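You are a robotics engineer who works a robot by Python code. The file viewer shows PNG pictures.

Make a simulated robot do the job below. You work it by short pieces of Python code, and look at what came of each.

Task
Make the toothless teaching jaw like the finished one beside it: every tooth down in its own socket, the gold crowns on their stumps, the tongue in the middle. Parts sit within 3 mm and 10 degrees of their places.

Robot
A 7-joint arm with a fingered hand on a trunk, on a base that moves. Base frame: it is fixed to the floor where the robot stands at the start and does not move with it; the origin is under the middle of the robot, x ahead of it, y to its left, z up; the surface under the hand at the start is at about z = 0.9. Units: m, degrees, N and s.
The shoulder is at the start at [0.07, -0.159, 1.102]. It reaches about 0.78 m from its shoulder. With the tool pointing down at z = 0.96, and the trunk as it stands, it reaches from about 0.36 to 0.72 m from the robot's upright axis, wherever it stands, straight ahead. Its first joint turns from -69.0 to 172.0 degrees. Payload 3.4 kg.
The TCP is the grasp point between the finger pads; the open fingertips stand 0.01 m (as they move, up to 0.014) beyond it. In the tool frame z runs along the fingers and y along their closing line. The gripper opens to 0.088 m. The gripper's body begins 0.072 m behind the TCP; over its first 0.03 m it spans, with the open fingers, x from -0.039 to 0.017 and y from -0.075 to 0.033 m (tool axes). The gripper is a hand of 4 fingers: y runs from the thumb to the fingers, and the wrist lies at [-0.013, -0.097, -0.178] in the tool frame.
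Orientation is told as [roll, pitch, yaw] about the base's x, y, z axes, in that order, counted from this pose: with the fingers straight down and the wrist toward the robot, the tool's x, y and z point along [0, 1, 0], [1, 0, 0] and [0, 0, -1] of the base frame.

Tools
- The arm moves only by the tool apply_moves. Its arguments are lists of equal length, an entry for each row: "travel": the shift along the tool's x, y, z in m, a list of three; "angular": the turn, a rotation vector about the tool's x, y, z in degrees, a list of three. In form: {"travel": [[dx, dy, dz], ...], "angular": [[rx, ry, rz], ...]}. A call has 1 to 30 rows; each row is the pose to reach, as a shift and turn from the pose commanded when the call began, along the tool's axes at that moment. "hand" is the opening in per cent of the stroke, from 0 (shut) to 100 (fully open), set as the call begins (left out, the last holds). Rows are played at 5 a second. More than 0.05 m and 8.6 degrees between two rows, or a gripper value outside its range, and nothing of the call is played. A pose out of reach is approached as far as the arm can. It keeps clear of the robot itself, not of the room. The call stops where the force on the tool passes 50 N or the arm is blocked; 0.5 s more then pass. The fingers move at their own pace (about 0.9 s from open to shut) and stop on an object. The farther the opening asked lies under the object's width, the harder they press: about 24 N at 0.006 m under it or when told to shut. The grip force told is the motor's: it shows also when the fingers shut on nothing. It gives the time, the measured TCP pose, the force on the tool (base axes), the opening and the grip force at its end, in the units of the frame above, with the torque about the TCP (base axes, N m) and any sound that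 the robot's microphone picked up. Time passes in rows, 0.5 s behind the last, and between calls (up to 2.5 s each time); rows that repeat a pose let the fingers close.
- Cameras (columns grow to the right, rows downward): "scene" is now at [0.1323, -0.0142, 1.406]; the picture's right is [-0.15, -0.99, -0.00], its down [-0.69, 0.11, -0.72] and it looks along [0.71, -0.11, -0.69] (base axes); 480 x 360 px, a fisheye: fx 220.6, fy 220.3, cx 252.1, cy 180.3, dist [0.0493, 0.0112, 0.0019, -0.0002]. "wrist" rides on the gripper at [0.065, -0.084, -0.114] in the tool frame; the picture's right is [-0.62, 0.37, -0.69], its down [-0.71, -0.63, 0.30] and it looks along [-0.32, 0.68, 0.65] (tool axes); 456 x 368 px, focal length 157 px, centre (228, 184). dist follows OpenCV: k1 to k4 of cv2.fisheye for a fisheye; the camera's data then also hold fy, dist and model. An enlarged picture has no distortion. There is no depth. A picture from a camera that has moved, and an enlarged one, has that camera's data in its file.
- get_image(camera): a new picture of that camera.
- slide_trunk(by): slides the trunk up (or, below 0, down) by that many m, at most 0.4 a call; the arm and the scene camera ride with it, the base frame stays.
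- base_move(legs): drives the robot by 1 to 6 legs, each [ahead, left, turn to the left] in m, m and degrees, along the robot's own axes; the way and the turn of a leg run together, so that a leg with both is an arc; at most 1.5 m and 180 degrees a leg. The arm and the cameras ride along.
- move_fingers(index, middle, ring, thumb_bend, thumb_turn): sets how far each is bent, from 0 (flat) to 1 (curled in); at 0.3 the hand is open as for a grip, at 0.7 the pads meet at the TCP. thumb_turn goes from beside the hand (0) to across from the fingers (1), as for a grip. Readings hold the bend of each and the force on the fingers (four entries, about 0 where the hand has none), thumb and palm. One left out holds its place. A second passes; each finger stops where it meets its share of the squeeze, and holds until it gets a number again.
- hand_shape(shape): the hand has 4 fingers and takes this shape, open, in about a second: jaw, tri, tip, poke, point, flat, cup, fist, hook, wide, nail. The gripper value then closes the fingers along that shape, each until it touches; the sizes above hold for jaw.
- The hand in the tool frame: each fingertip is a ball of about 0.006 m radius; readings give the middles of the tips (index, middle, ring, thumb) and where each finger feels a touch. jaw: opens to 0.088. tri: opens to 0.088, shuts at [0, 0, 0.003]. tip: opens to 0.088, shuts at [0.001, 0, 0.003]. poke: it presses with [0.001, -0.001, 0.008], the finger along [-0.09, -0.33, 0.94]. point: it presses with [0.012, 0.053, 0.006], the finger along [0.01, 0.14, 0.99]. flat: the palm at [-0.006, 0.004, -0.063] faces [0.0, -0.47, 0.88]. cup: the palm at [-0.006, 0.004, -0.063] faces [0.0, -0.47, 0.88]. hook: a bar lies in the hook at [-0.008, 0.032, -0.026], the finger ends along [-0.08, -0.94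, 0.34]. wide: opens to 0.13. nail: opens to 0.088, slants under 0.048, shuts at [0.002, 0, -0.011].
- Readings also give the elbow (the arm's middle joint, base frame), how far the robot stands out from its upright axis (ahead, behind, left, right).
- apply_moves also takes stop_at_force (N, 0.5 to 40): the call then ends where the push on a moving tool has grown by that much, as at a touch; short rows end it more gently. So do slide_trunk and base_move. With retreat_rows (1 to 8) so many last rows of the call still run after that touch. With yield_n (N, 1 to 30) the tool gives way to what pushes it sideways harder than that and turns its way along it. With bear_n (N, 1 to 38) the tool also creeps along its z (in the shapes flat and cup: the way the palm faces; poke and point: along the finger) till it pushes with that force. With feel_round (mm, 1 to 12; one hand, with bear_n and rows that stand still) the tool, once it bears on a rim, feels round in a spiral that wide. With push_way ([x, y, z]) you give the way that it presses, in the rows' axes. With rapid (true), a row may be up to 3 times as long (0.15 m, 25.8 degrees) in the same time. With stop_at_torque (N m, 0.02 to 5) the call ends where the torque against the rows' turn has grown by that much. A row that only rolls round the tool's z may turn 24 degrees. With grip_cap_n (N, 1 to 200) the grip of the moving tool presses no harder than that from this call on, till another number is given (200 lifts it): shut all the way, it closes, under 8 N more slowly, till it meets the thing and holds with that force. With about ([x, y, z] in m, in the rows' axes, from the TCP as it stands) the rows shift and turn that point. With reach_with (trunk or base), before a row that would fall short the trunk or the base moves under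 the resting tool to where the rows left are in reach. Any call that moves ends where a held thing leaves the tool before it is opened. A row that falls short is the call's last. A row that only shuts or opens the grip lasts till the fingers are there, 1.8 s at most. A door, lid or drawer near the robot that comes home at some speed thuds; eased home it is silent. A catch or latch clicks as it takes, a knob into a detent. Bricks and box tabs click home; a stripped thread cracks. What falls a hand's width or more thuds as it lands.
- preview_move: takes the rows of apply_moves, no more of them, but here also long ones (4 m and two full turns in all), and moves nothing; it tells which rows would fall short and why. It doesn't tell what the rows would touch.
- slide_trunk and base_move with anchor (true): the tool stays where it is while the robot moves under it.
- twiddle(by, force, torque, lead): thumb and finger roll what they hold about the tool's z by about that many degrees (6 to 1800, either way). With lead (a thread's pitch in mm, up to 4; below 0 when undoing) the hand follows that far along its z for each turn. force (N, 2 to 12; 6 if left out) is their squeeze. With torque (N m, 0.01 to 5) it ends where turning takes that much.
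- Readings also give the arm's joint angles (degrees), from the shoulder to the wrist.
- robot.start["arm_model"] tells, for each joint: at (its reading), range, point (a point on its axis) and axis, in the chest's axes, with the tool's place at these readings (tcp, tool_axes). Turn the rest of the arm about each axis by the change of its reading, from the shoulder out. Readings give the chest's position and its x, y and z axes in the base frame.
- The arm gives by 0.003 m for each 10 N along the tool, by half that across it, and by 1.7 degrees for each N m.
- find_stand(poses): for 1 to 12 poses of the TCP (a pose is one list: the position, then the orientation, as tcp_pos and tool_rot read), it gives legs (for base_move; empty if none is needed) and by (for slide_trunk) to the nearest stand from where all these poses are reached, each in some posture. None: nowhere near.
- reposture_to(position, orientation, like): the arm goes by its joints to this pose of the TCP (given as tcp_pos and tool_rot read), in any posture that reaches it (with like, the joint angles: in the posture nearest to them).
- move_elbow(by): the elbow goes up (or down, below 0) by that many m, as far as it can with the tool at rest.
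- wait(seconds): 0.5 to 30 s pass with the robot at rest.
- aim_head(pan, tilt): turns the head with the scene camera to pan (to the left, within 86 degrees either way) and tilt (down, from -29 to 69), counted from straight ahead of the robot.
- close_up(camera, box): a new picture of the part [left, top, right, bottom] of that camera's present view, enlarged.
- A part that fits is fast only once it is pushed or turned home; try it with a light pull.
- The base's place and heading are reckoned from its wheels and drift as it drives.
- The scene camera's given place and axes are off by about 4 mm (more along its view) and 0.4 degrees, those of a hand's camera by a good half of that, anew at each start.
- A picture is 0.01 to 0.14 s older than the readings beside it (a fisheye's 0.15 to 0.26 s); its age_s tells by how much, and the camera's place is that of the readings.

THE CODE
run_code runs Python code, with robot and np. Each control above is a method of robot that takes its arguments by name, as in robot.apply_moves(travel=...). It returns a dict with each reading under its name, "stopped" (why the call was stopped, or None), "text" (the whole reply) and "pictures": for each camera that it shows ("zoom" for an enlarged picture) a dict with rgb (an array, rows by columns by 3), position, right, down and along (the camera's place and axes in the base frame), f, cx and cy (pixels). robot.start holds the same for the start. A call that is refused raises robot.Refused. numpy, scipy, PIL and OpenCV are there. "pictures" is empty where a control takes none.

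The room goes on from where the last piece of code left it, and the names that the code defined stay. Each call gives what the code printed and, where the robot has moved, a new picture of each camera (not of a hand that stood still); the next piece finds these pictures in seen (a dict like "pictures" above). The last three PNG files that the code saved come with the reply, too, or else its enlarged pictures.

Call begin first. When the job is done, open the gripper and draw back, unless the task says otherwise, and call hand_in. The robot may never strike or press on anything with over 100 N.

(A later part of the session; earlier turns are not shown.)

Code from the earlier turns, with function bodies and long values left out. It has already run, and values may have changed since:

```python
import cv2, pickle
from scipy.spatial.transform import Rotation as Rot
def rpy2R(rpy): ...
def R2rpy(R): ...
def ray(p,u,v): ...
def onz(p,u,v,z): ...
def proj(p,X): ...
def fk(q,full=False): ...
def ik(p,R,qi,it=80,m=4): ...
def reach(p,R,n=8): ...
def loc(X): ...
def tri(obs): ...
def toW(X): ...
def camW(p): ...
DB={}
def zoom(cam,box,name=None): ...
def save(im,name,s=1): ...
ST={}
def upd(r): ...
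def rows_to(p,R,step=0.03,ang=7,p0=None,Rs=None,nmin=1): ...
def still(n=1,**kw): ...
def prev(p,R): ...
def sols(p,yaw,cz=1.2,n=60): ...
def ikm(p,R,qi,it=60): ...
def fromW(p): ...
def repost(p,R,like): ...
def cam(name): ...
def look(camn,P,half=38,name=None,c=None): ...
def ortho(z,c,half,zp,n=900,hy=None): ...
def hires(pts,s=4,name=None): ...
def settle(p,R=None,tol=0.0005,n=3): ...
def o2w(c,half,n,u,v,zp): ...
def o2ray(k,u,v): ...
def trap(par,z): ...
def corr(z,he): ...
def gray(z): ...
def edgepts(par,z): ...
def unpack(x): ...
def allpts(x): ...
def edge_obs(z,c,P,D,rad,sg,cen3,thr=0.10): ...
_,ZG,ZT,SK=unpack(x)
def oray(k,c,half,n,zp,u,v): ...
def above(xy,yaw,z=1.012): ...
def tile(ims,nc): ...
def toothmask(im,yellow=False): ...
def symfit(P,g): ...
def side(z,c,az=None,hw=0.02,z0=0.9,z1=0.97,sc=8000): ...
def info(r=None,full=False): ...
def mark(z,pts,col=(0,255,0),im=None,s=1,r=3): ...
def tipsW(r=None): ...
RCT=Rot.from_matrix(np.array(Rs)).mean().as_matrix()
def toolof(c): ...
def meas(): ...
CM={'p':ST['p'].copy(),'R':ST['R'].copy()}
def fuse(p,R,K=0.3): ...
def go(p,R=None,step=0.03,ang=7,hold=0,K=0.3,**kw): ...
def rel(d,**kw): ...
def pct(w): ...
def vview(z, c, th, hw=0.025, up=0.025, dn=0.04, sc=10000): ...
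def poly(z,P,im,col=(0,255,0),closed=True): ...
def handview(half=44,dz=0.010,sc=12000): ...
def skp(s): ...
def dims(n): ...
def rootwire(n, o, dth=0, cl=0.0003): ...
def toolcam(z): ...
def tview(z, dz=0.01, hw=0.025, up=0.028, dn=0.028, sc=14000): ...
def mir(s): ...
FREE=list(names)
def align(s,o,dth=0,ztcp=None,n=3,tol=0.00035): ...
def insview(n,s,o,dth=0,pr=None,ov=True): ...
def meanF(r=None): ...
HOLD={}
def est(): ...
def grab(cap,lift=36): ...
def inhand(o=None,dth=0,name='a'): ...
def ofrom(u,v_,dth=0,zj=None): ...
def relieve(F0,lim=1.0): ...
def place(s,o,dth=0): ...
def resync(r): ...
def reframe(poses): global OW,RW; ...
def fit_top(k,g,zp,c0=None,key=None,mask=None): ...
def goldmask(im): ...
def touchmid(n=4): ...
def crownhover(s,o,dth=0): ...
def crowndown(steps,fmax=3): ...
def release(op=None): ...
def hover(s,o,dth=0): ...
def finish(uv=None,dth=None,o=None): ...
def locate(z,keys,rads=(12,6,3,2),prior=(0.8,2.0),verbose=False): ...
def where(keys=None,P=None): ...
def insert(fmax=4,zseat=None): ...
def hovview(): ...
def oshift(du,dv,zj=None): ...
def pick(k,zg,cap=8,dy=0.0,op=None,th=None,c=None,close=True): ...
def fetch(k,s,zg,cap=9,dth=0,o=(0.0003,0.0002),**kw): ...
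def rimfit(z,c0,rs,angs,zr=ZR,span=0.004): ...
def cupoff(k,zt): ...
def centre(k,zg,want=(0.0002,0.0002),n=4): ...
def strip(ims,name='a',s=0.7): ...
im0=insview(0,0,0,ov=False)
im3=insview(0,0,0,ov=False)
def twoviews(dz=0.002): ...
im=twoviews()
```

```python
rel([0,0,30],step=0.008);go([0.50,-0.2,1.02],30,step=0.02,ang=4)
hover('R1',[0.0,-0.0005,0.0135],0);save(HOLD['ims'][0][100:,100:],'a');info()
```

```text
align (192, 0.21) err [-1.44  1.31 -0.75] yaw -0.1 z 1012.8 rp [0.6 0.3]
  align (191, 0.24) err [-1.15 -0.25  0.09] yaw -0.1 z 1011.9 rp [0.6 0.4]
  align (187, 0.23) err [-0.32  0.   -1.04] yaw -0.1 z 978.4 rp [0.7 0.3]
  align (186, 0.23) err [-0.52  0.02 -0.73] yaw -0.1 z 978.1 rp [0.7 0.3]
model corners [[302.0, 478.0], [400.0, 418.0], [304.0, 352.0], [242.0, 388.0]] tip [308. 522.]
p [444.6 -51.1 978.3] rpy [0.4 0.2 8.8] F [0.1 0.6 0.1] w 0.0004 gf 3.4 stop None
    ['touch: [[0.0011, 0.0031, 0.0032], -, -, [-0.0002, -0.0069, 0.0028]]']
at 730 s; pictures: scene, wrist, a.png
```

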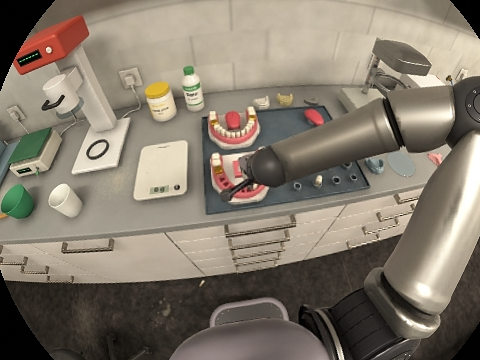

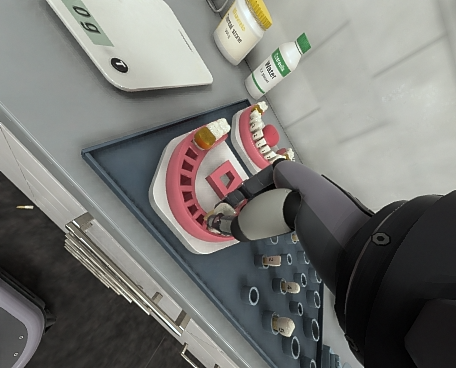

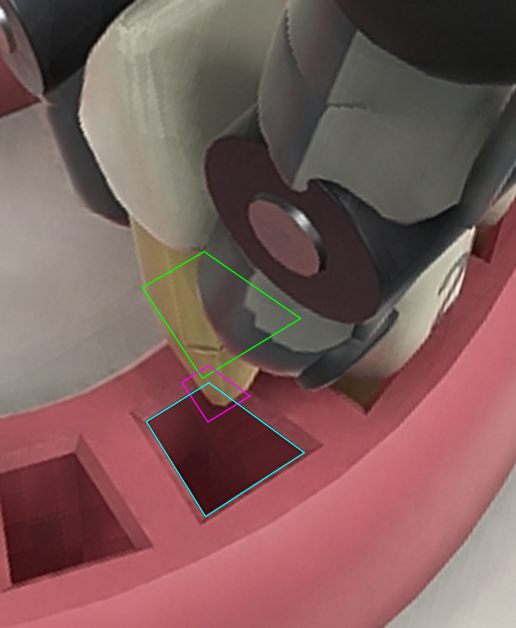

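```python
def straighten(a,o):
    a=np.array([a[0],a[1],1.]);a/=np.linalg.norm(a);ax=np.cross(a,[0,0,1.]);Q=Rot.from_rotvec(ax/np.linalg.norm(ax)*np.arccos(a[2])).as_matrix()
    Rn=CM['R']@Q;go(CM['p']+CM['R']@o-Rn@o,Rn,K=0,hold=2)
def partial(o,zs,dth=0,fmax=2.5):
    pt,Rt=align(HOLD['s'],o,dth,0.9494+o[2]+0.0125,n=3,tol=0.0005);z=pt[2];ims=[insview(0,0,0,ov=False)];ps,_=skp(HOLD['s'])
    for zt in zs:
        rel([0,0,(zt-z)*1e3],step=0.0015,hold=4,stop_at_force=fmax);r=ST['r'];F=meanF();pt,Rt,c=where();z=pt[2]
        print('  z %.1f'%(z*1e3),'xy',((pt+Rt@o-ps)[:2]*1e3).round(1),'F',F.round(1),c['fit'],(r['stopped'] or '')[:60]);ims.append(insview(0,0,0,ov=False))
        if r['stopped'] or F[2]>2.2: break
        relieve(np.zeros(3),0.6)
    HOLD['ims']=ims;strip(ims[-4:])
o=oshift(3,-20,0.0118);print(o);straighten((-0.06,-0.035),o);partial(o,[0.967,0.9625,0.9585])
```

```text
[-0.0005 -0.0003  0.0118]
  align (185, 0.23) err [-1.7   1.28 -3.42] yaw 0.3 z 977.1 rp [ 4.  -1.7]
  align (173, 0.25) err [ 0.43 -0.45 -0.72] yaw 0.3 z 974.4 rp [ 4.  -1.7]
  align (176, 0.22) err [ 0.09 -0.58 -0.29] yaw -0.2 z 974.0 rp [ 4.  -1.7]
  align (178, 0.24) err [0.36 0.06 0.23] yaw -0.3 z 973.5 rp [ 4.1 -1.7]
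  z 967.1 xy [0.  0.3] F [-0.1  0.2 -0.4] (160, 0.23) 
  z 962.9 xy [0.1 0.3] F [ 0.9 -0.1  0.5] (159, 0.21) 
  z 959.4 xy [0.3 0.2] F [ 2.  -0.8  2.3] (161, 0.24)
at 738 s; pictures: scene, wrist, a.png
```

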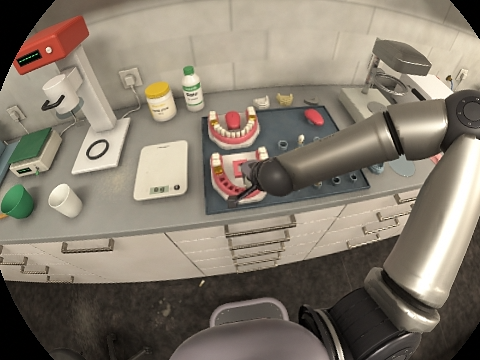

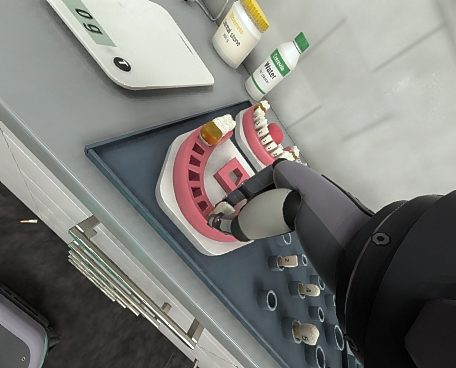

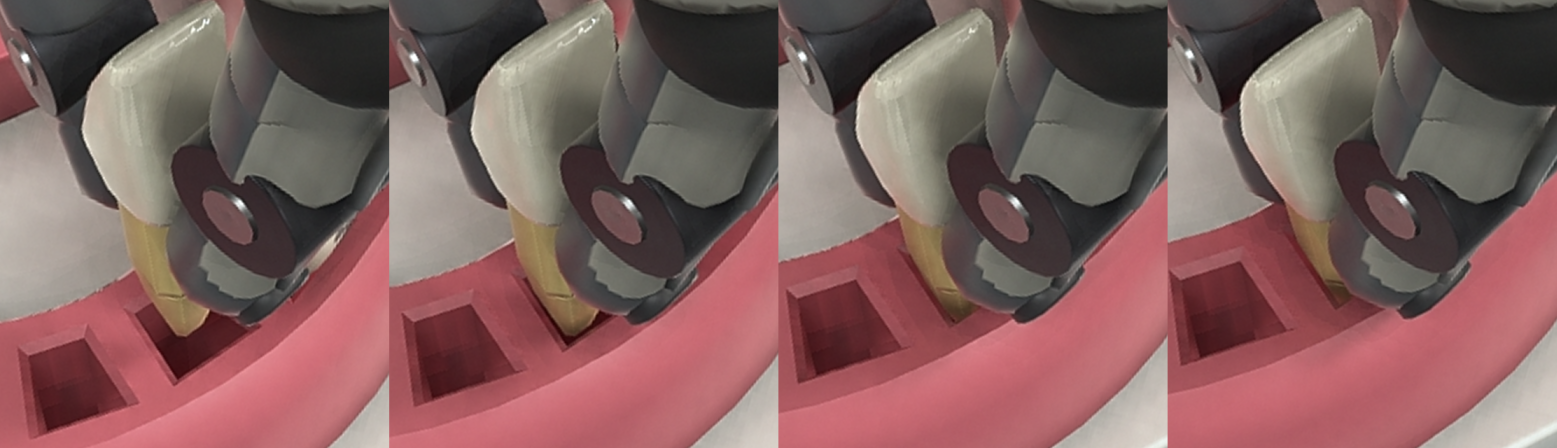

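```python
ims=[]
rel([1.0,-0.7,0],hold=4);print(meanF());ims.append(insview(0,0,0,ov=False))
relieve(np.zeros(3),0.7)
rel([0,0,-1.5],step=0.001,hold=4,stop_at_force=2);pt,Rt,c=where();print(pt,meanF());info();ims.append(insview(0,0,0,ov=False))
strip(ims)
```

```text
[ 0.6953 -0.8664  1.28  ]
[ 0.4458 -0.0529  0.9571] [ 1.3197 -1.324   1.44  ]
p [442.8 -51.3 955. ] rpy [ 3.8 -1.9  9. ] F [ 1.1 -0.8  1.8] w 0.0003 gf 2.5 stop None
    ['mean force: [0.63, -1.76, 1.44]', 'touch: [[0.0001, 0.0037, 0.0038], -, -, [-0.0001, -0.0061, 0.0022]]']
at 740 s; pictures: scene, wrist, a.png
```

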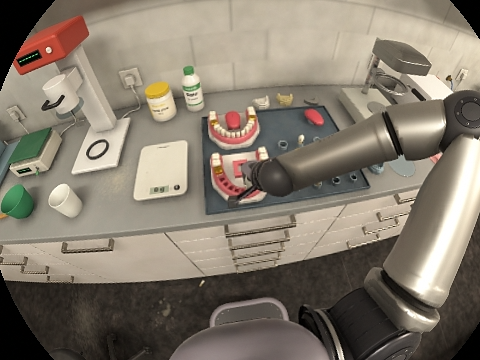

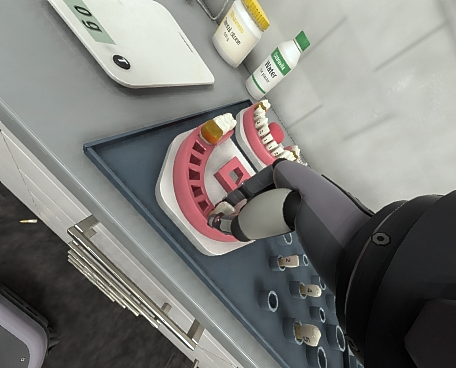

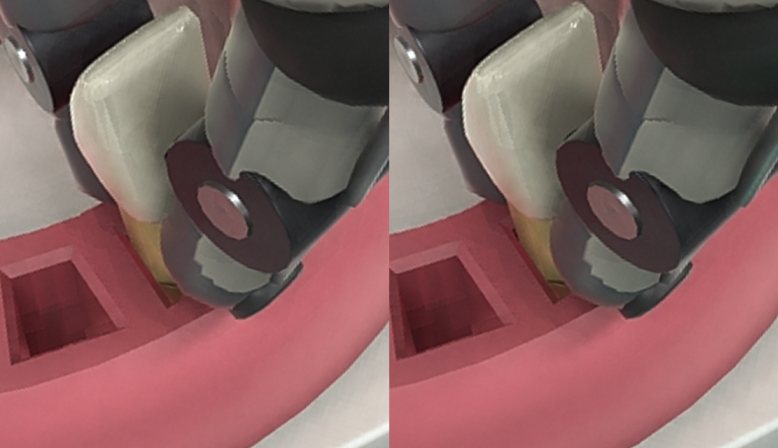

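```python
still(5,hand=pct(0.025));info();im1=insview(0,0,0,ov=False)
rel([0,0,40],step=0.007,hold=1,stop_at_force=4);FREE.remove('R1');go(CM['p']+[0.02,-0.02,0.02],10,hold=2)
z=look('wrist',[0.447,-0.06,0.96],40);v=vview(z,[0.447,-0.06,0.96],0,0.03,0.022,0.024,14000)
save(cv2.resize(np.hstack([im1[:644],v['rgb'][:644]]),None,fx=0.8,fy=0.8,interpolation=cv2.INTER_AREA),'a')
```

```text
p [443.2 -52.  956. ] rpy [ 3.8 -1.9  9. ] F [ 0.4  0.3 -0.9] w 0.0228 gf 0.0 stop None
    ['mean force: [0.17, -0.63, 0.49]']
at 745 s; pictures: scene, wrist, a.png
```

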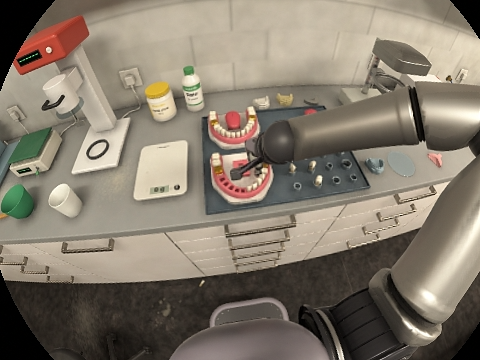

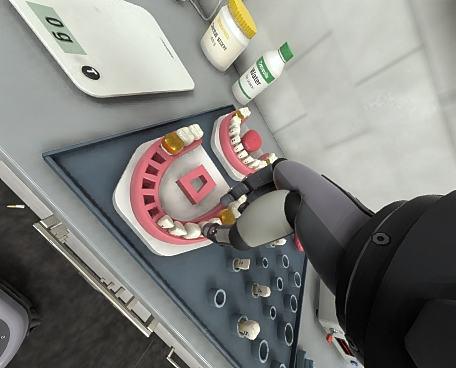

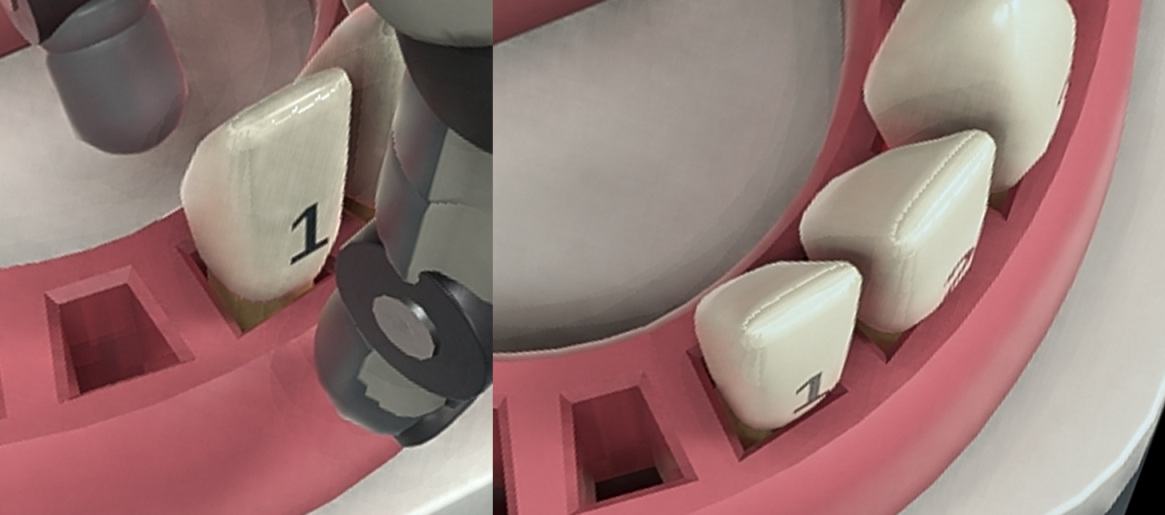

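```python
go([0.46,-0.2,1.10],10)
resync(robot.aim_head(pan=80,tilt=62));c=cam('scene');save(c['rgb'],'a',2);DB['left']=c
s0=camW(robot.start['pictures']['scene'])
print('stool seat (start picture)',[onz(s0,20,283,z) for z in(0.45,0.55)],'feet',[onz(s0,u,v,0.04) for u,v in[(83,283),(97,305),(73,342),(50,330)]])
```

```text
stool seat (start picture) [array([-0.1777,  0.9141,  0.45  ]), array([-0.1546,  0.7783,  0.55  ])] feet [array([0.0484, 0.873 , 0.04  ]), array([-0.0251,  0.6619,  0.04  ]), array([-0.3217,  0.6809,  0.04  ]), array([-0.3644,  0.903 ,  0.04  ])]
at 749 s; pictures: scene, wrist, a.png
```

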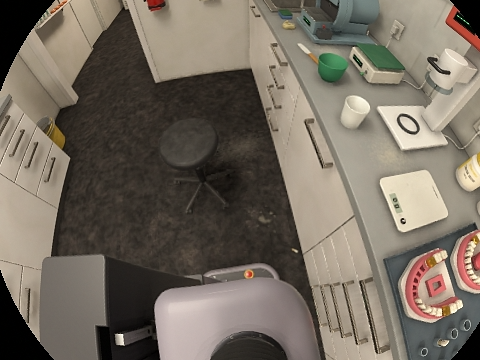

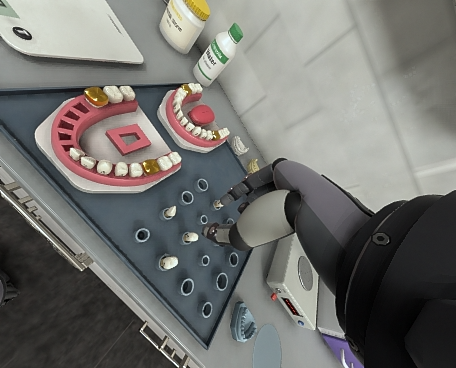

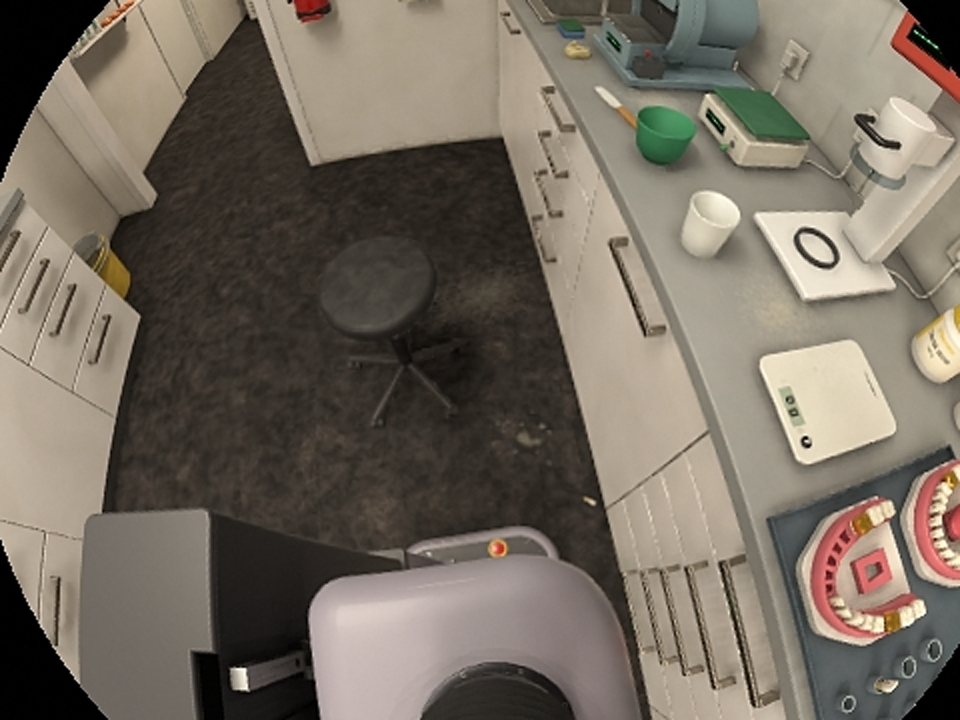

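```python
c=DB['left']
print('stool feet',[onz(c,u/2,v/2,0.02).round(2) for u,v in[(378,424),(452,410)]],'rear cabinet',[onz(c,u/2,v/2,0.1).round(2) for u,v in[(140,317),(105,510)]],'tooth',onz(c,295,250.5,0.005),'front bottom edge',onz(c,304,254,0.1),onz(c,280,165,0.1))
resync(robot.aim_head(pan=0,tilt=62))
r=robot.base_move(legs=[[-0.18,0,0],[0,0.21,0]]);resync(r);print(toW(r['chest position']),r['robot x, y, heading'],r['stopped']);info(full=True)
print(prev([0.22,0.12,1.0],50))
```

```text
stool feet [array([-0.28,  0.64,  0.02]), array([-0.02,  0.65,  0.02])] rear cabinet [array([-1.41,  1.27,  0.1 ]), array([-1.39,  0.4 ,  0.1 ])] tooth [0.3782 0.2626 0.005 ] front bottom edge [0.4066 0.2172 0.1   ] [0.4018 0.8558 0.1   ]
[-0.1777  0.2135  1.1497] [0.1864, 0.6227, -25.2] None
p [ 279.9    3.2 1098.6] rpy [-0.1 -0.1  9.9] F [ 0.2  0.2 -0.6] w 0.023 gf 0.0 stop None
   q [166.9, 65.3, 28.9, 121.3, -83.3, -57.8, 36.5] tips [-0.0006, 0.0178, 0.0039] [-0.0002, -0.02, 0.0028] ff [0.0, 0.1, 0.0, 0.0, 0.1, 0.1] trunk 0.068
every row is in reach
fingertips at the last pose, as now bent (base frame): [[0.522, 0.374, 0.998], [0.506, 0.359, 1.041], [0.509, 0.345, 1.049], [0.488, 0.358, 0.999]]
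at 754 s; pictures: scene, wrist
```

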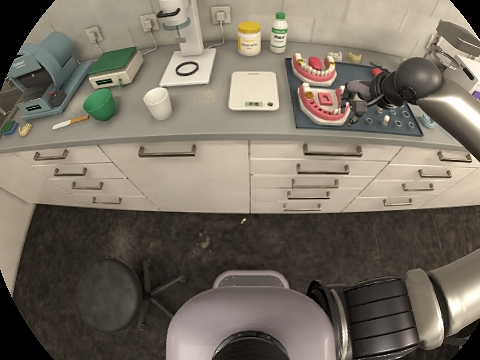

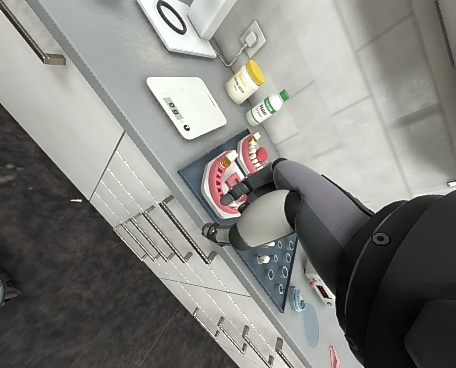

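```python
go([0.22,0.14,1.02],50,hold=1);r=ST['r'];print(r['stands out'],toW(r['elbow']))
for by in(-0.38,-0.36):
    r=robot.slide_trunk(by=by);resync(r);info(full=True);print(r['stands out'],toW(r['elbow']),r['trunk travel left (down, up)'])
    if r['stopped']: break
resync(robot.aim_head(pan=3,tilt=50))
cw=cam('wrist');cs=cam('scene');Pf=np.array([0.378,0.263,0.005])
za=look('scene',Pf,22,'fa',c=cs);zb=look('wrist',Pf,38,'fb',c=cw)
save(np.hstack([ortho(za,Pf,0.05,0.006,500),ortho(zb,Pf,0.05,0.006,500)]),'a')
```

```text
[0.445, 0.239, 0.255, 0.465] [ 0.0032 -0.1778  1.2614]
p [219.6 138.9 641.9] rpy [-0.2 -0.2 49.8] F [-0.  -1.1  0.1] w 0.023 gf 0.1 stop None
   q [143.3, 59.9, 42.7, 133.5, -81.6, -39.2, 16.6] tips [-0.0006, 0.0178, 0.0039] [-0.0002, -0.02, 0.0028] ff [0.0, 0.0, 0.0, 0.0, 0.0, 0.0] trunk 0.448
[0.445, 0.239, 0.255, 0.465] [ 0.0053 -0.178   0.8836] [-0.392, 0.448]
p [220.2 138.3 282.1] rpy [-0.3 -0.2 49.8] F [-0.7 -0.1 -0.7] w 0.023 gf 0.1 stop None
   q [143.5, 60.0, 43.2, 133.4, -81.0, -39.7, 16.4] tips [-0.0006, 0.0178, 0.0039] [-0.0002, -0.02, 0.0028] ff [0.2, 0.1, 0.0, 0.1, 0.1, 0.1] trunk 0.808
[0.445, 0.239, 0.255, 0.464] [ 0.0022 -0.1806  0.5218] [-0.032, 0.808]
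at 768 s; pictures: scene, wrist, a.png
```

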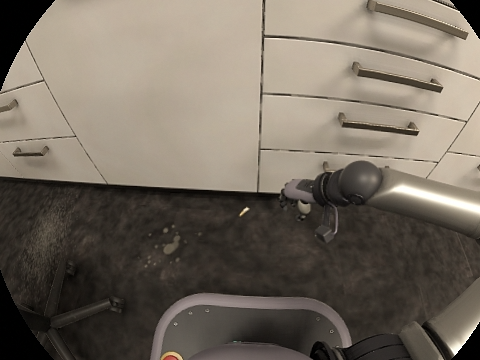

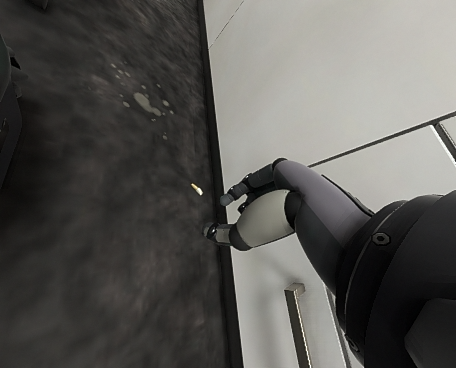

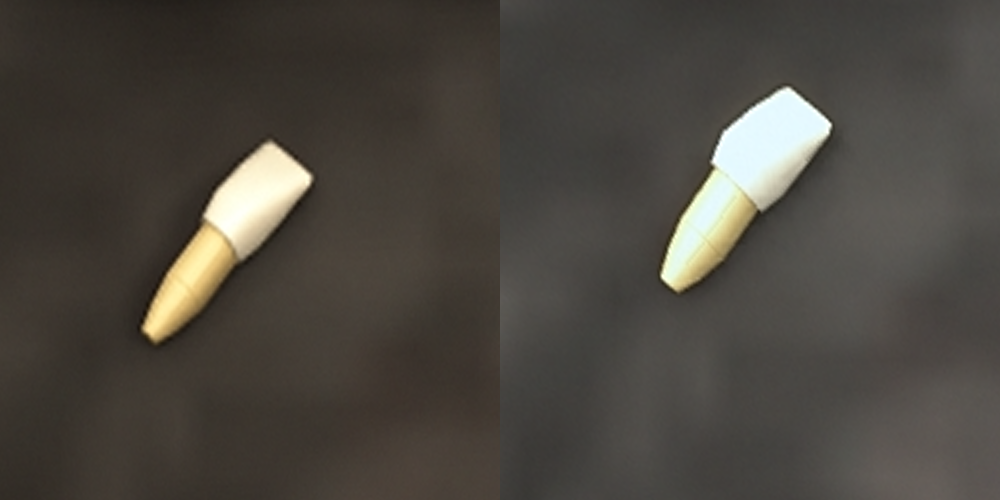

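```python
print('cabinet corner',tri([(DB['left'],304,254),(cs,258.5,192.5)]))
def Rt_(yaw,lean): return rpy2R([0,0,yaw])@Rot.from_euler('y',-lean,degrees=True).as_matrix()
RF=Rt_(54,35)
print(prev([0.33,0.26,0.08],RF));print(prev([0.388,0.265,0.008],RF))
go([0.30,0.22,0.10],50,hold=2);z1=look('wrist',[0.388,0.265,0.006],38,'f1');info(full=True)
go([0.345,0.26,0.05],RF,hold=2,ang=5,stop_at_force=5);z2=look('wrist',[0.388,0.265,0.006],38,'f2');info(full=True)
v1=vview(z1,[0.388,0.265,0.006],0,0.035,0.025,0.025,10000);v2=vview(z2,[0.388,0.265,0.006],0,0.035,0.025,0.025,10000)
save(np.hstack([v1['rgb'],v2['rgb']]),'a')
```

```text
cabinet corner (array([0.4091, 0.2182, 0.0901]), [array([-0.,  0.]), array([-0., -0.])])
every row is in reach
fingertips at the last pose, as now bent (base frame): [[0.682, 0.453, 0.077], [0.655, 0.46, 0.116], [0.655, 0.452, 0.131], [0.648, 0.435, 0.078]]
every row is in reach
fingertips at the last pose, as now bent (base frame): [[0.736, 0.433, 0.005], [0.709, 0.44, 0.044], [0.71, 0.432, 0.058], [0.703, 0.415, 0.005]]
p [299.1 221.6 102.6] rpy [ 0.1  0.2 50.2] F [1. 0. 1.] w 0.023 gf 0.0 stop None
    ['mean force: [0.31, -0.01, -0.13]']
   q [105.2, 30.5, 46.8, 106.4, -119.3, -20.8, 47.2] tips [-0.0006, 0.0178, 0.0039] [-0.0002, -0.02, 0.0028] ff [0.0, 0.0, 0.0, 0.0, 0.1, 0.1] trunk 0.808
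p [345.2 261.   49.3] rpy [-34.9   0.1  54. ] F [-1.1 -1.2  0.2] w 0.023 gf 0.0 stop None
    ['mean force: [0.74, -0.23, -0.39]']
   q [88.6, 14.0, 52.2, 96.7, -160.3, -52.1, 61.0] tips [-0.0006, 0.0178, 0.0039] [-0.0002, -0.02, 0.0028] ff [0.0, 0.0, 0.1, 0.0, 0.0, 0.0] trunk 0.808
at 775 s; pictures: scene, wrist, a.png
```

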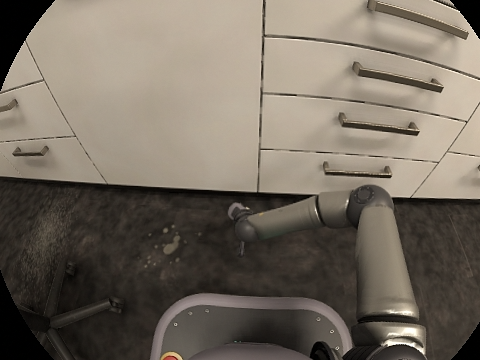

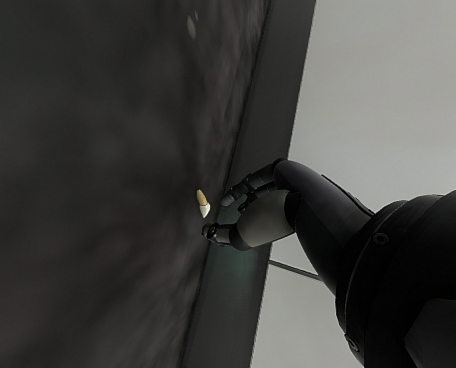

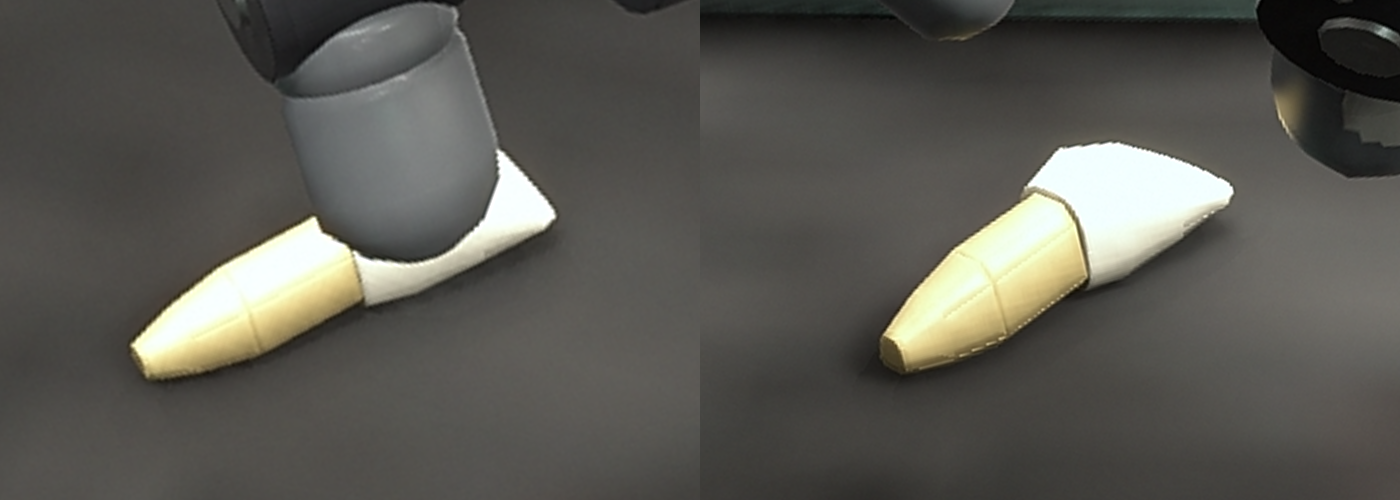

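```python
def truecam(z):
    q=dict(z);Rt=np.array([z['right'],z['down'],z['along']]).T@RCT.T;q['position']=z['position']+Rt@[0,0,0.0027];return q
def shiftv(v,z): q=dict(v);q['position']=truecam(z)['position'];return q
V1=shiftv(v1,z1);V2=shiftv(v2,z2);zb=DB['fb'];FB=truecam(zb)
fb=lambda u,v:(FB,*proj(zb,o2w(Pf,0.05,500,u,v,0.006)))
tip,e=tri([(V1,139,361),(V2,192,353),fb(169,284)]);print('tip',tip,e)
cr,e=tri([(V1,555,215),(V2,533,192),fb(331,127)]);print('incisal right',cr,e)
cl,e=tri([(V1,500,150),fb(288,88)]);print('incisal left',cl,e)
nb,e=tri([(V1,365,304),(V2,388,287),fb(262,210)]);print('neck right low',nb,e)
cl2=onz(*fb(288,88),cr[2]);print(cl2);ed=(cr+cl2)/2;ax=ed-tip;print('axis az',np.degrees(np.arctan2(ax[1],ax[0])),np.linalg.norm(ax),ax)
```

```text
tip [0.3692 0.2788 0.0035] [array([ 12.4, -14. ]), array([-7.4,  0.8]), array([-3.1, -0. ])]
incisal right [0.3996 0.246  0.0051] [array([ 11.4, -11.7]), array([-6.2,  1.4]), array([-2.5, -0.1])]
incisal left [ 0.4184  0.2586 -0.0078] [array([-3.8, -4.2]), array([-0.5,  1. ])]
neck right low [0.3851 0.261  0.0018] [array([ 13.7, -13.9]), array([-7.5,  1.3]), array([-3.1, -0.2])]
[0.409  0.2546 0.0051]
axis az -39.06575255470476 0.04528793434723049 [ 0.0351 -0.0285  0.0017]
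at 775 s; pictures: none, as the robot has not moved
```

```python
RF=Rt_(51.5,35);g=np.array([0.3888,0.2633,0.0065]);T=g-RF@[0,-0.0008,0.003]
go(T+[-0.02,0.015,0.022],RF,hand=pct(0.030),hold=2,stop_at_force=4,K=0.5);info()
go(T+[0,0,0.016],RF,step=0.004,hold=2,stop_at_force=3,K=0.5);info()
if not ST['r']['stopped']:
    go(T+[0,0,-0.004],RF,step=0.001,stop_at_force=2);upd(robot.wait(seconds=1));info(full=True);print(T,est())
def lowview(hw=0.03,sc=12000,camn='wrist'):
    P=ST['p']+ST['R']@[0,0,0.002];z=look(camn,P,42 if camn=='wrist' else 22);return vview(z,P,0,hw,0.025,0.025,sc)
v=lowview();save(v['rgb'],'a')
```

```text
p [368.5 279.3  31. ] rpy [-34.8   0.2  51.7] F [0.6 1.1 0.6] w 0.0266 gf 0.1 stop None
    ['mean force: [0.16, -0.2, -0.31]']
p [387.8 262.6  24. ] rpy [-34.9  -0.1  51.5] F [-0.5 -0.   0.1] w 0.0266 gf 0.1 stop None
    ['mean force: [-0.2, -0.08, -0.09]']
p [387.4 265.6   9.1] rpy [-34.9  -0.1  51.5] F [-0.6 -0.9 -0.2] w 0.0272 gf 0.2 stop None
    ['mean force: [-0.38, 0.32, 0.12]', 'touch: [-, -, -, [0.003, -0.0254, 0.0098]]']
   q [82.2, 7.7, 51.6, 78.9, -159.4, -44.8, 60.3] tips [-0.0005, 0.0206, 0.0035] [-0.0005, -0.022, 0.0039] ff [0.0, 0.0, 0.0, 0.1, 0.5, 0.1] trunk 0.809
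[0.388 0.265 0.009] [0.3882 0.2648 0.0103]
at 784 s; pictures: scene, wrist, a.png
```

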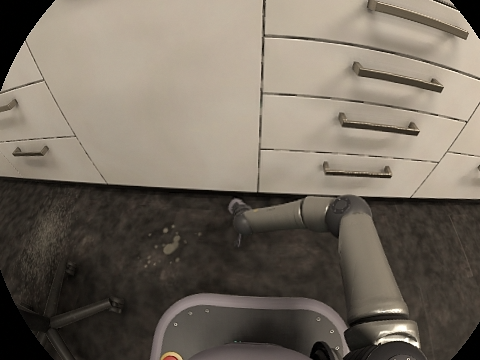

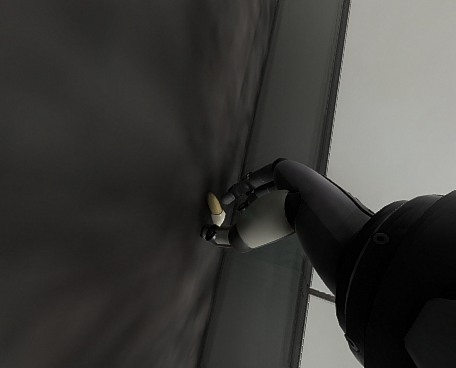

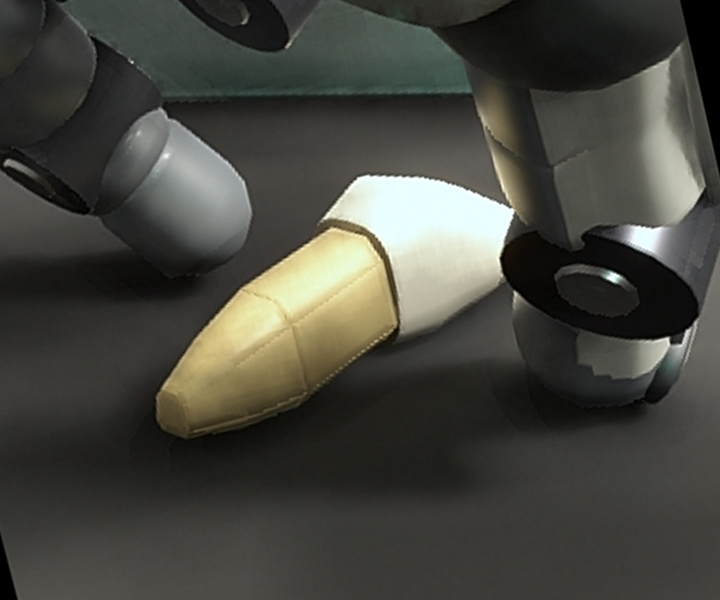

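```python
CM['p']=ST['p'].copy();rel([0,0,0.4]);still(10,hand=0,grip_cap_n=3.5);info(full=True);a=lowview(0.026)['rgb']
rel([0,0,10],step=0.003,hold=2);b=lowview(0.026)['rgb'];upd(robot.wait(seconds=8));info(full=True);c=lowview(0.026)['rgb']
save(cv2.resize(np.hstack([a,b,c]),None,fx=0.85,fy=0.85,interpolation=cv2.INTER_AREA),'a')
```

```text
p [387.5 264.8  10.5] rpy [-34.9  -0.1  51.5] F [0.4 0.3 3.4] w 0.0002 gf 3.6 stop None
    ['mean force: [0.8, 0.11, 2.33]', 'touch: [[0.0016, 0.0072, 0.0068], -, -, [-0.0005, -0.0048, 0.0038]]']
   q [82.2, 7.8, 51.6, 78.9, -159.6, -44.7, 60.4] tips [0.0013, 0.0078, 0.0041] [-0.0006, -0.0094, 0.003] ff [7.4, 0.0, 0.0, 0.0, 4.6, 0.0] trunk 0.809
p [387.3 263.9  20.6] rpy [-34.9   0.   51.4] F [-0.6 -0.5  0.7] w 0.0 gf 3.4 stop None
    ['mean force: [0.02, -0.02, -0.12]', 'touch: [[0.0011, 0.0039, 0.005], -, -, [-0.0005, -0.0062, 0.0041]]']
   q [83.7, 8.3, 51.7, 80.8, -158.3, -45.3, 59.9] tips [0.0014, 0.0081, 0.0047] [0.0004, -0.0104, 0.0036] ff [4.3, 0.1, 0.0, 0.1, 4.4, 0.1] trunk 0.809
at 796 s; pictures: scene, wrist, a.png
```

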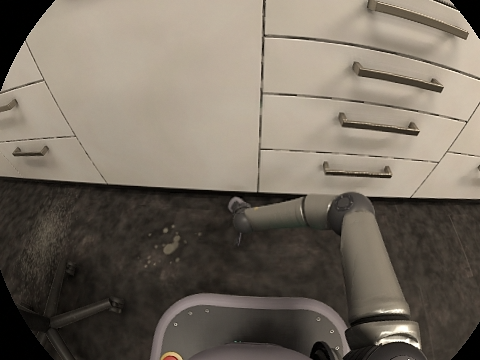

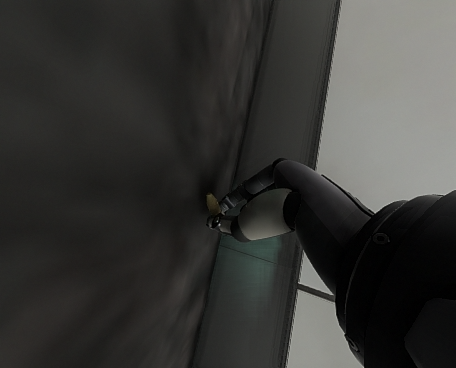

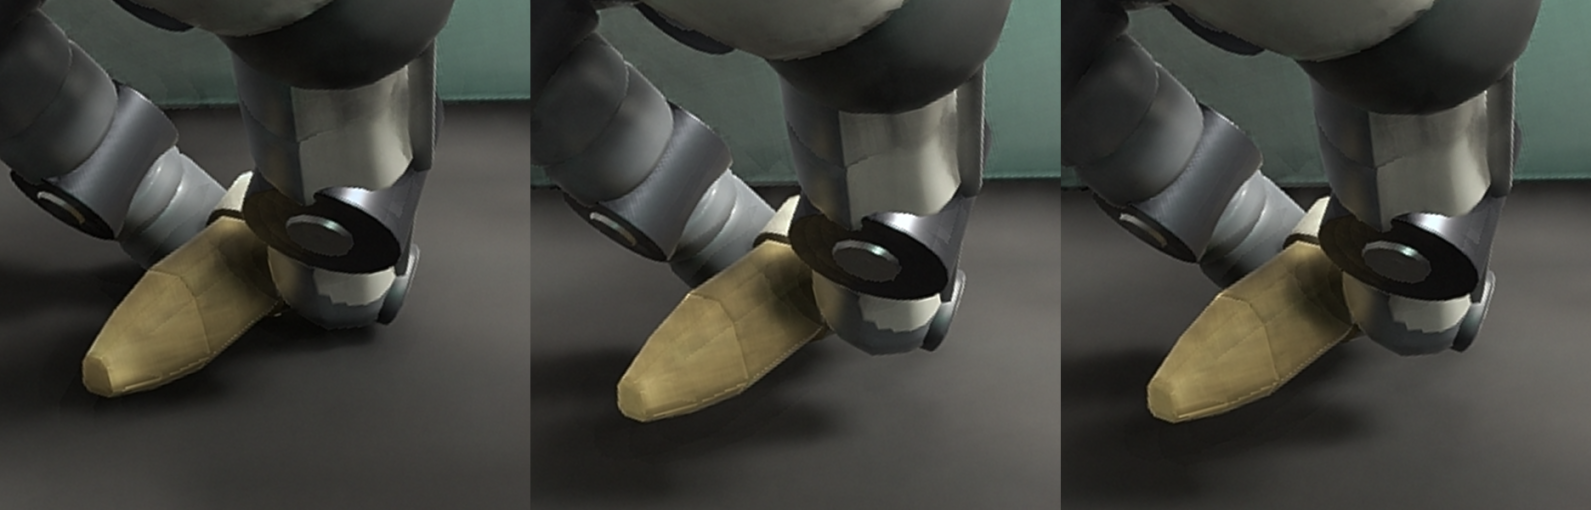

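```python
def held():
    r=ST['r'];t=r.get('touch');ok=bool(t) and t[0] is not None and t[3] is not None and not r['stopped'];
    if not ok: print('CHECK');info(full=True)
    return ok
def toolpic(): return insview(0,0,0,ov=False)
p0=toolpic()
go([0.31,0.255,0.035],RF,step=0.012,hold=1)
if held():
    go([0.25,0.2,0.08],Rt_(50,5),step=0.015,ang=4,hold=1);p1=toolpic()
    if held():
        go([0.23,0.14,0.27],Rt_(50,0),step=0.02,hold=1);p2=toolpic();print(ST['r']['stands out']);info(full=True)
        strip([p0,p1,p2],s=0.6)
```

```text
[0.454, 0.239, 0.255, 0.454]
p [228.9 139.1 268.8] rpy [ 0.   0.  50.1] F [-0.5  0.4 -0.9] w 0.0 gf 2.9 stop None
    ['touch: [[0.0011, 0.0046, 0.0056], -, -, [0.0001, -0.0051, 0.0036]]']
   q [145.1, 55.6, 37.5, 131.6, -79.7, -34.0, 14.8] tips [0.0014, 0.0081, 0.0047] [0.0004, -0.0104, 0.0036] ff [4.2, 0.1, 0.1, 0.1, 4.1, 0.0] trunk 0.809
at 803 s; pictures: scene, wrist, a.png
```

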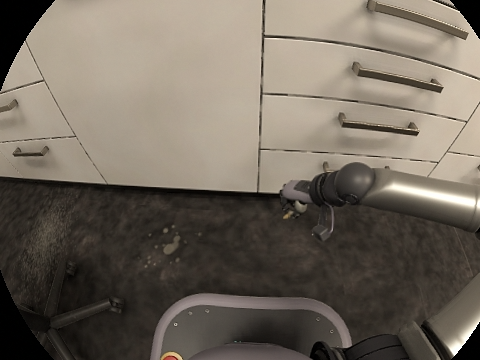

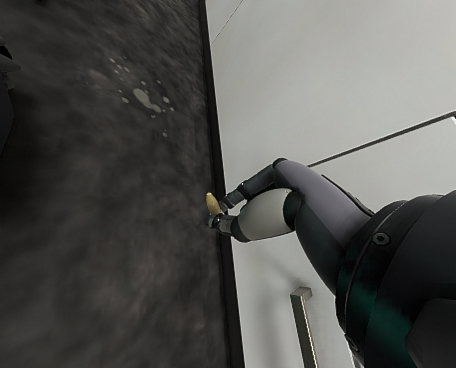

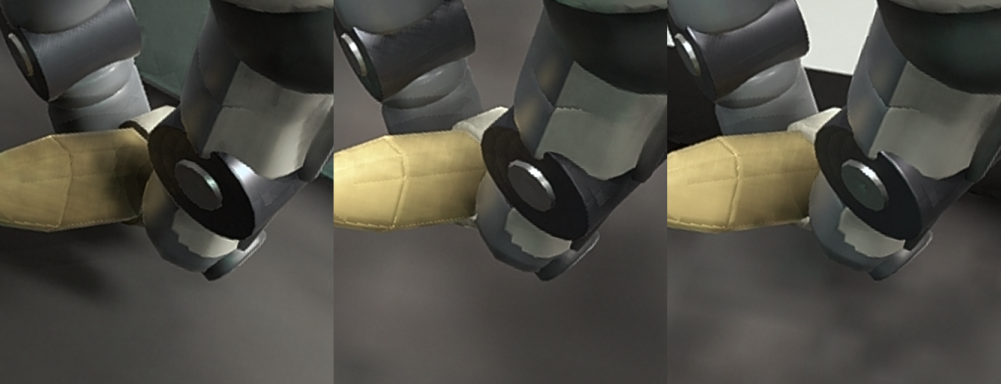

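```python
for by in(0.38,0.365):
    if held(): resync(robot.slide_trunk(by=by))
info(full=True);p1=toolpic()
if held():
    go([0.25,0.12,1.06],50,step=0.02);print(ST['r']['stands out'])
    r=robot.base_move(legs=[[0,-0.21,0],[0.18,0,0]]);resync(r);print(toW(r['chest position']),r['robot x, y, heading'],r['stopped'])
    if held():
        go([0.53,-0.08,1.03],35,step=0.02,hold=1);z=look('wrist',[0.52,-0.046,0.945],95);c=locate(z,FREE,rads=(20,12,6,3,2),prior=(5,8),verbose=True);pt,Rt=toolof(c);pg,Rg=toolof(z);print((pt-pg)*1e3,R2rpy(Rt)-R2rpy(Rg))
        im=z['rgb'].copy()
        for k in FREE: poly(c,trap(SK[k],ZT if k[0]=='T' else ZG),im)
        save(im,'b');strip([p1,toolpic()],s=0.6)
```

```text
p [ 229.7  138.8 1013.8] rpy [-0.1  0.1 50. ] F [ 0.4  0.2 -0.4] w 0.0 gf 2.3 stop None
    ['touch: [[0.0007, 0.0038, 0.0043], -, -, [-0.0002, -0.0046, 0.0035]]']
   q [144.5, 55.8, 38.1, 131.5, -80.0, -34.3, 15.0] tips [0.0014, 0.0081, 0.0047] [0.0004, -0.0104, 0.0036] ff [4.2, 0.1, 0.0, 0.0, 4.1, 0.0] trunk 0.064
[0.474, 0.239, 0.255, 0.463]
[0.0032 0.0013 1.1532] [0.2605, 0.3549, -25.1] None
locate (168, 0.22) [ 0.36 -5.82  1.72  4.81 -6.58 -0.13]
[1.5802 6.6341 0.3948] [0.3334 0.0993 0.3113]
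at 820 s; pictures: scene, wrist, b.png, a.png
```

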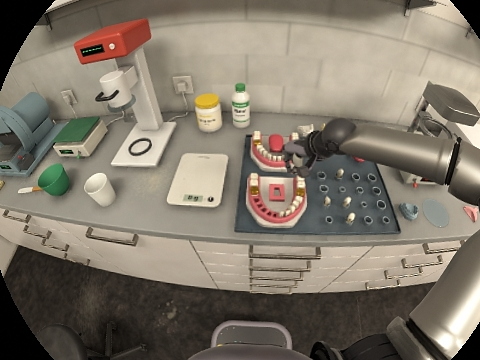

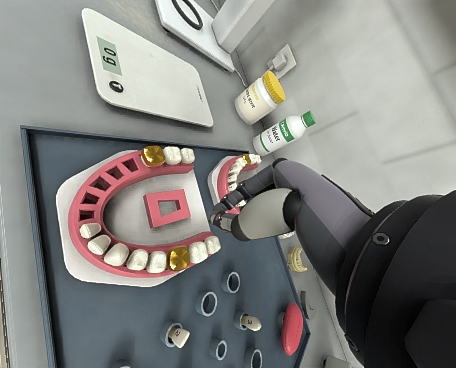

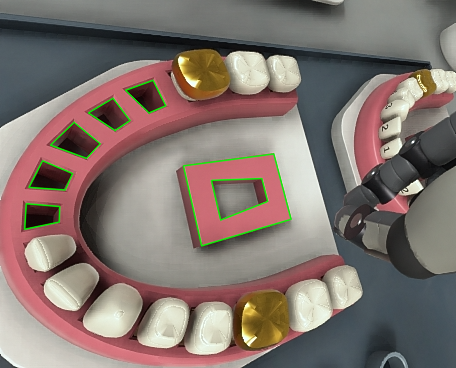

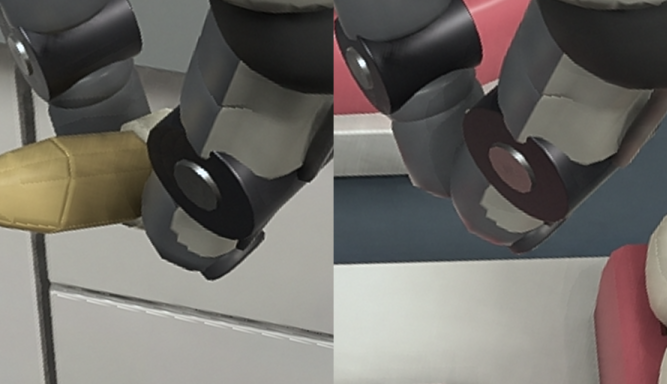

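```python
print(ST['r']['text'][-300:]);still(3,hand=pct(0.03))
cs=cam('scene');save(cs['rgb'],'a',2)
z=zoom('scene',[100,270,260,360]);z2=zoom('scene',[240,270,400,360]);save(np.hstack([z['rgb'],z2['rgb']]),'b')
resync(robot.aim_head(pan=45,tilt=69));cs2=cam('scene');save(cs2['rgb'],'c',2)
```

```text
travel left (down, up): [-0.776, 0.064]
robot x, y, heading: [0.2606, 0.3548, -25.1]
stands out: [0.573, 0.239, 0.248, 0.404]
chest position: [0.2603, 0.3524, 1.1541]
chest axes: [[0.9043, -0.4268, -0.0005], [0.4268, 0.9043, 0.0012], [0.0, -0.0013, 1.0]]
head pan, tilt: [2.9, 50.1]
heard: thud, thud
at 823 s; pictures: scene, wrist, a.png, b.png, c.png
```

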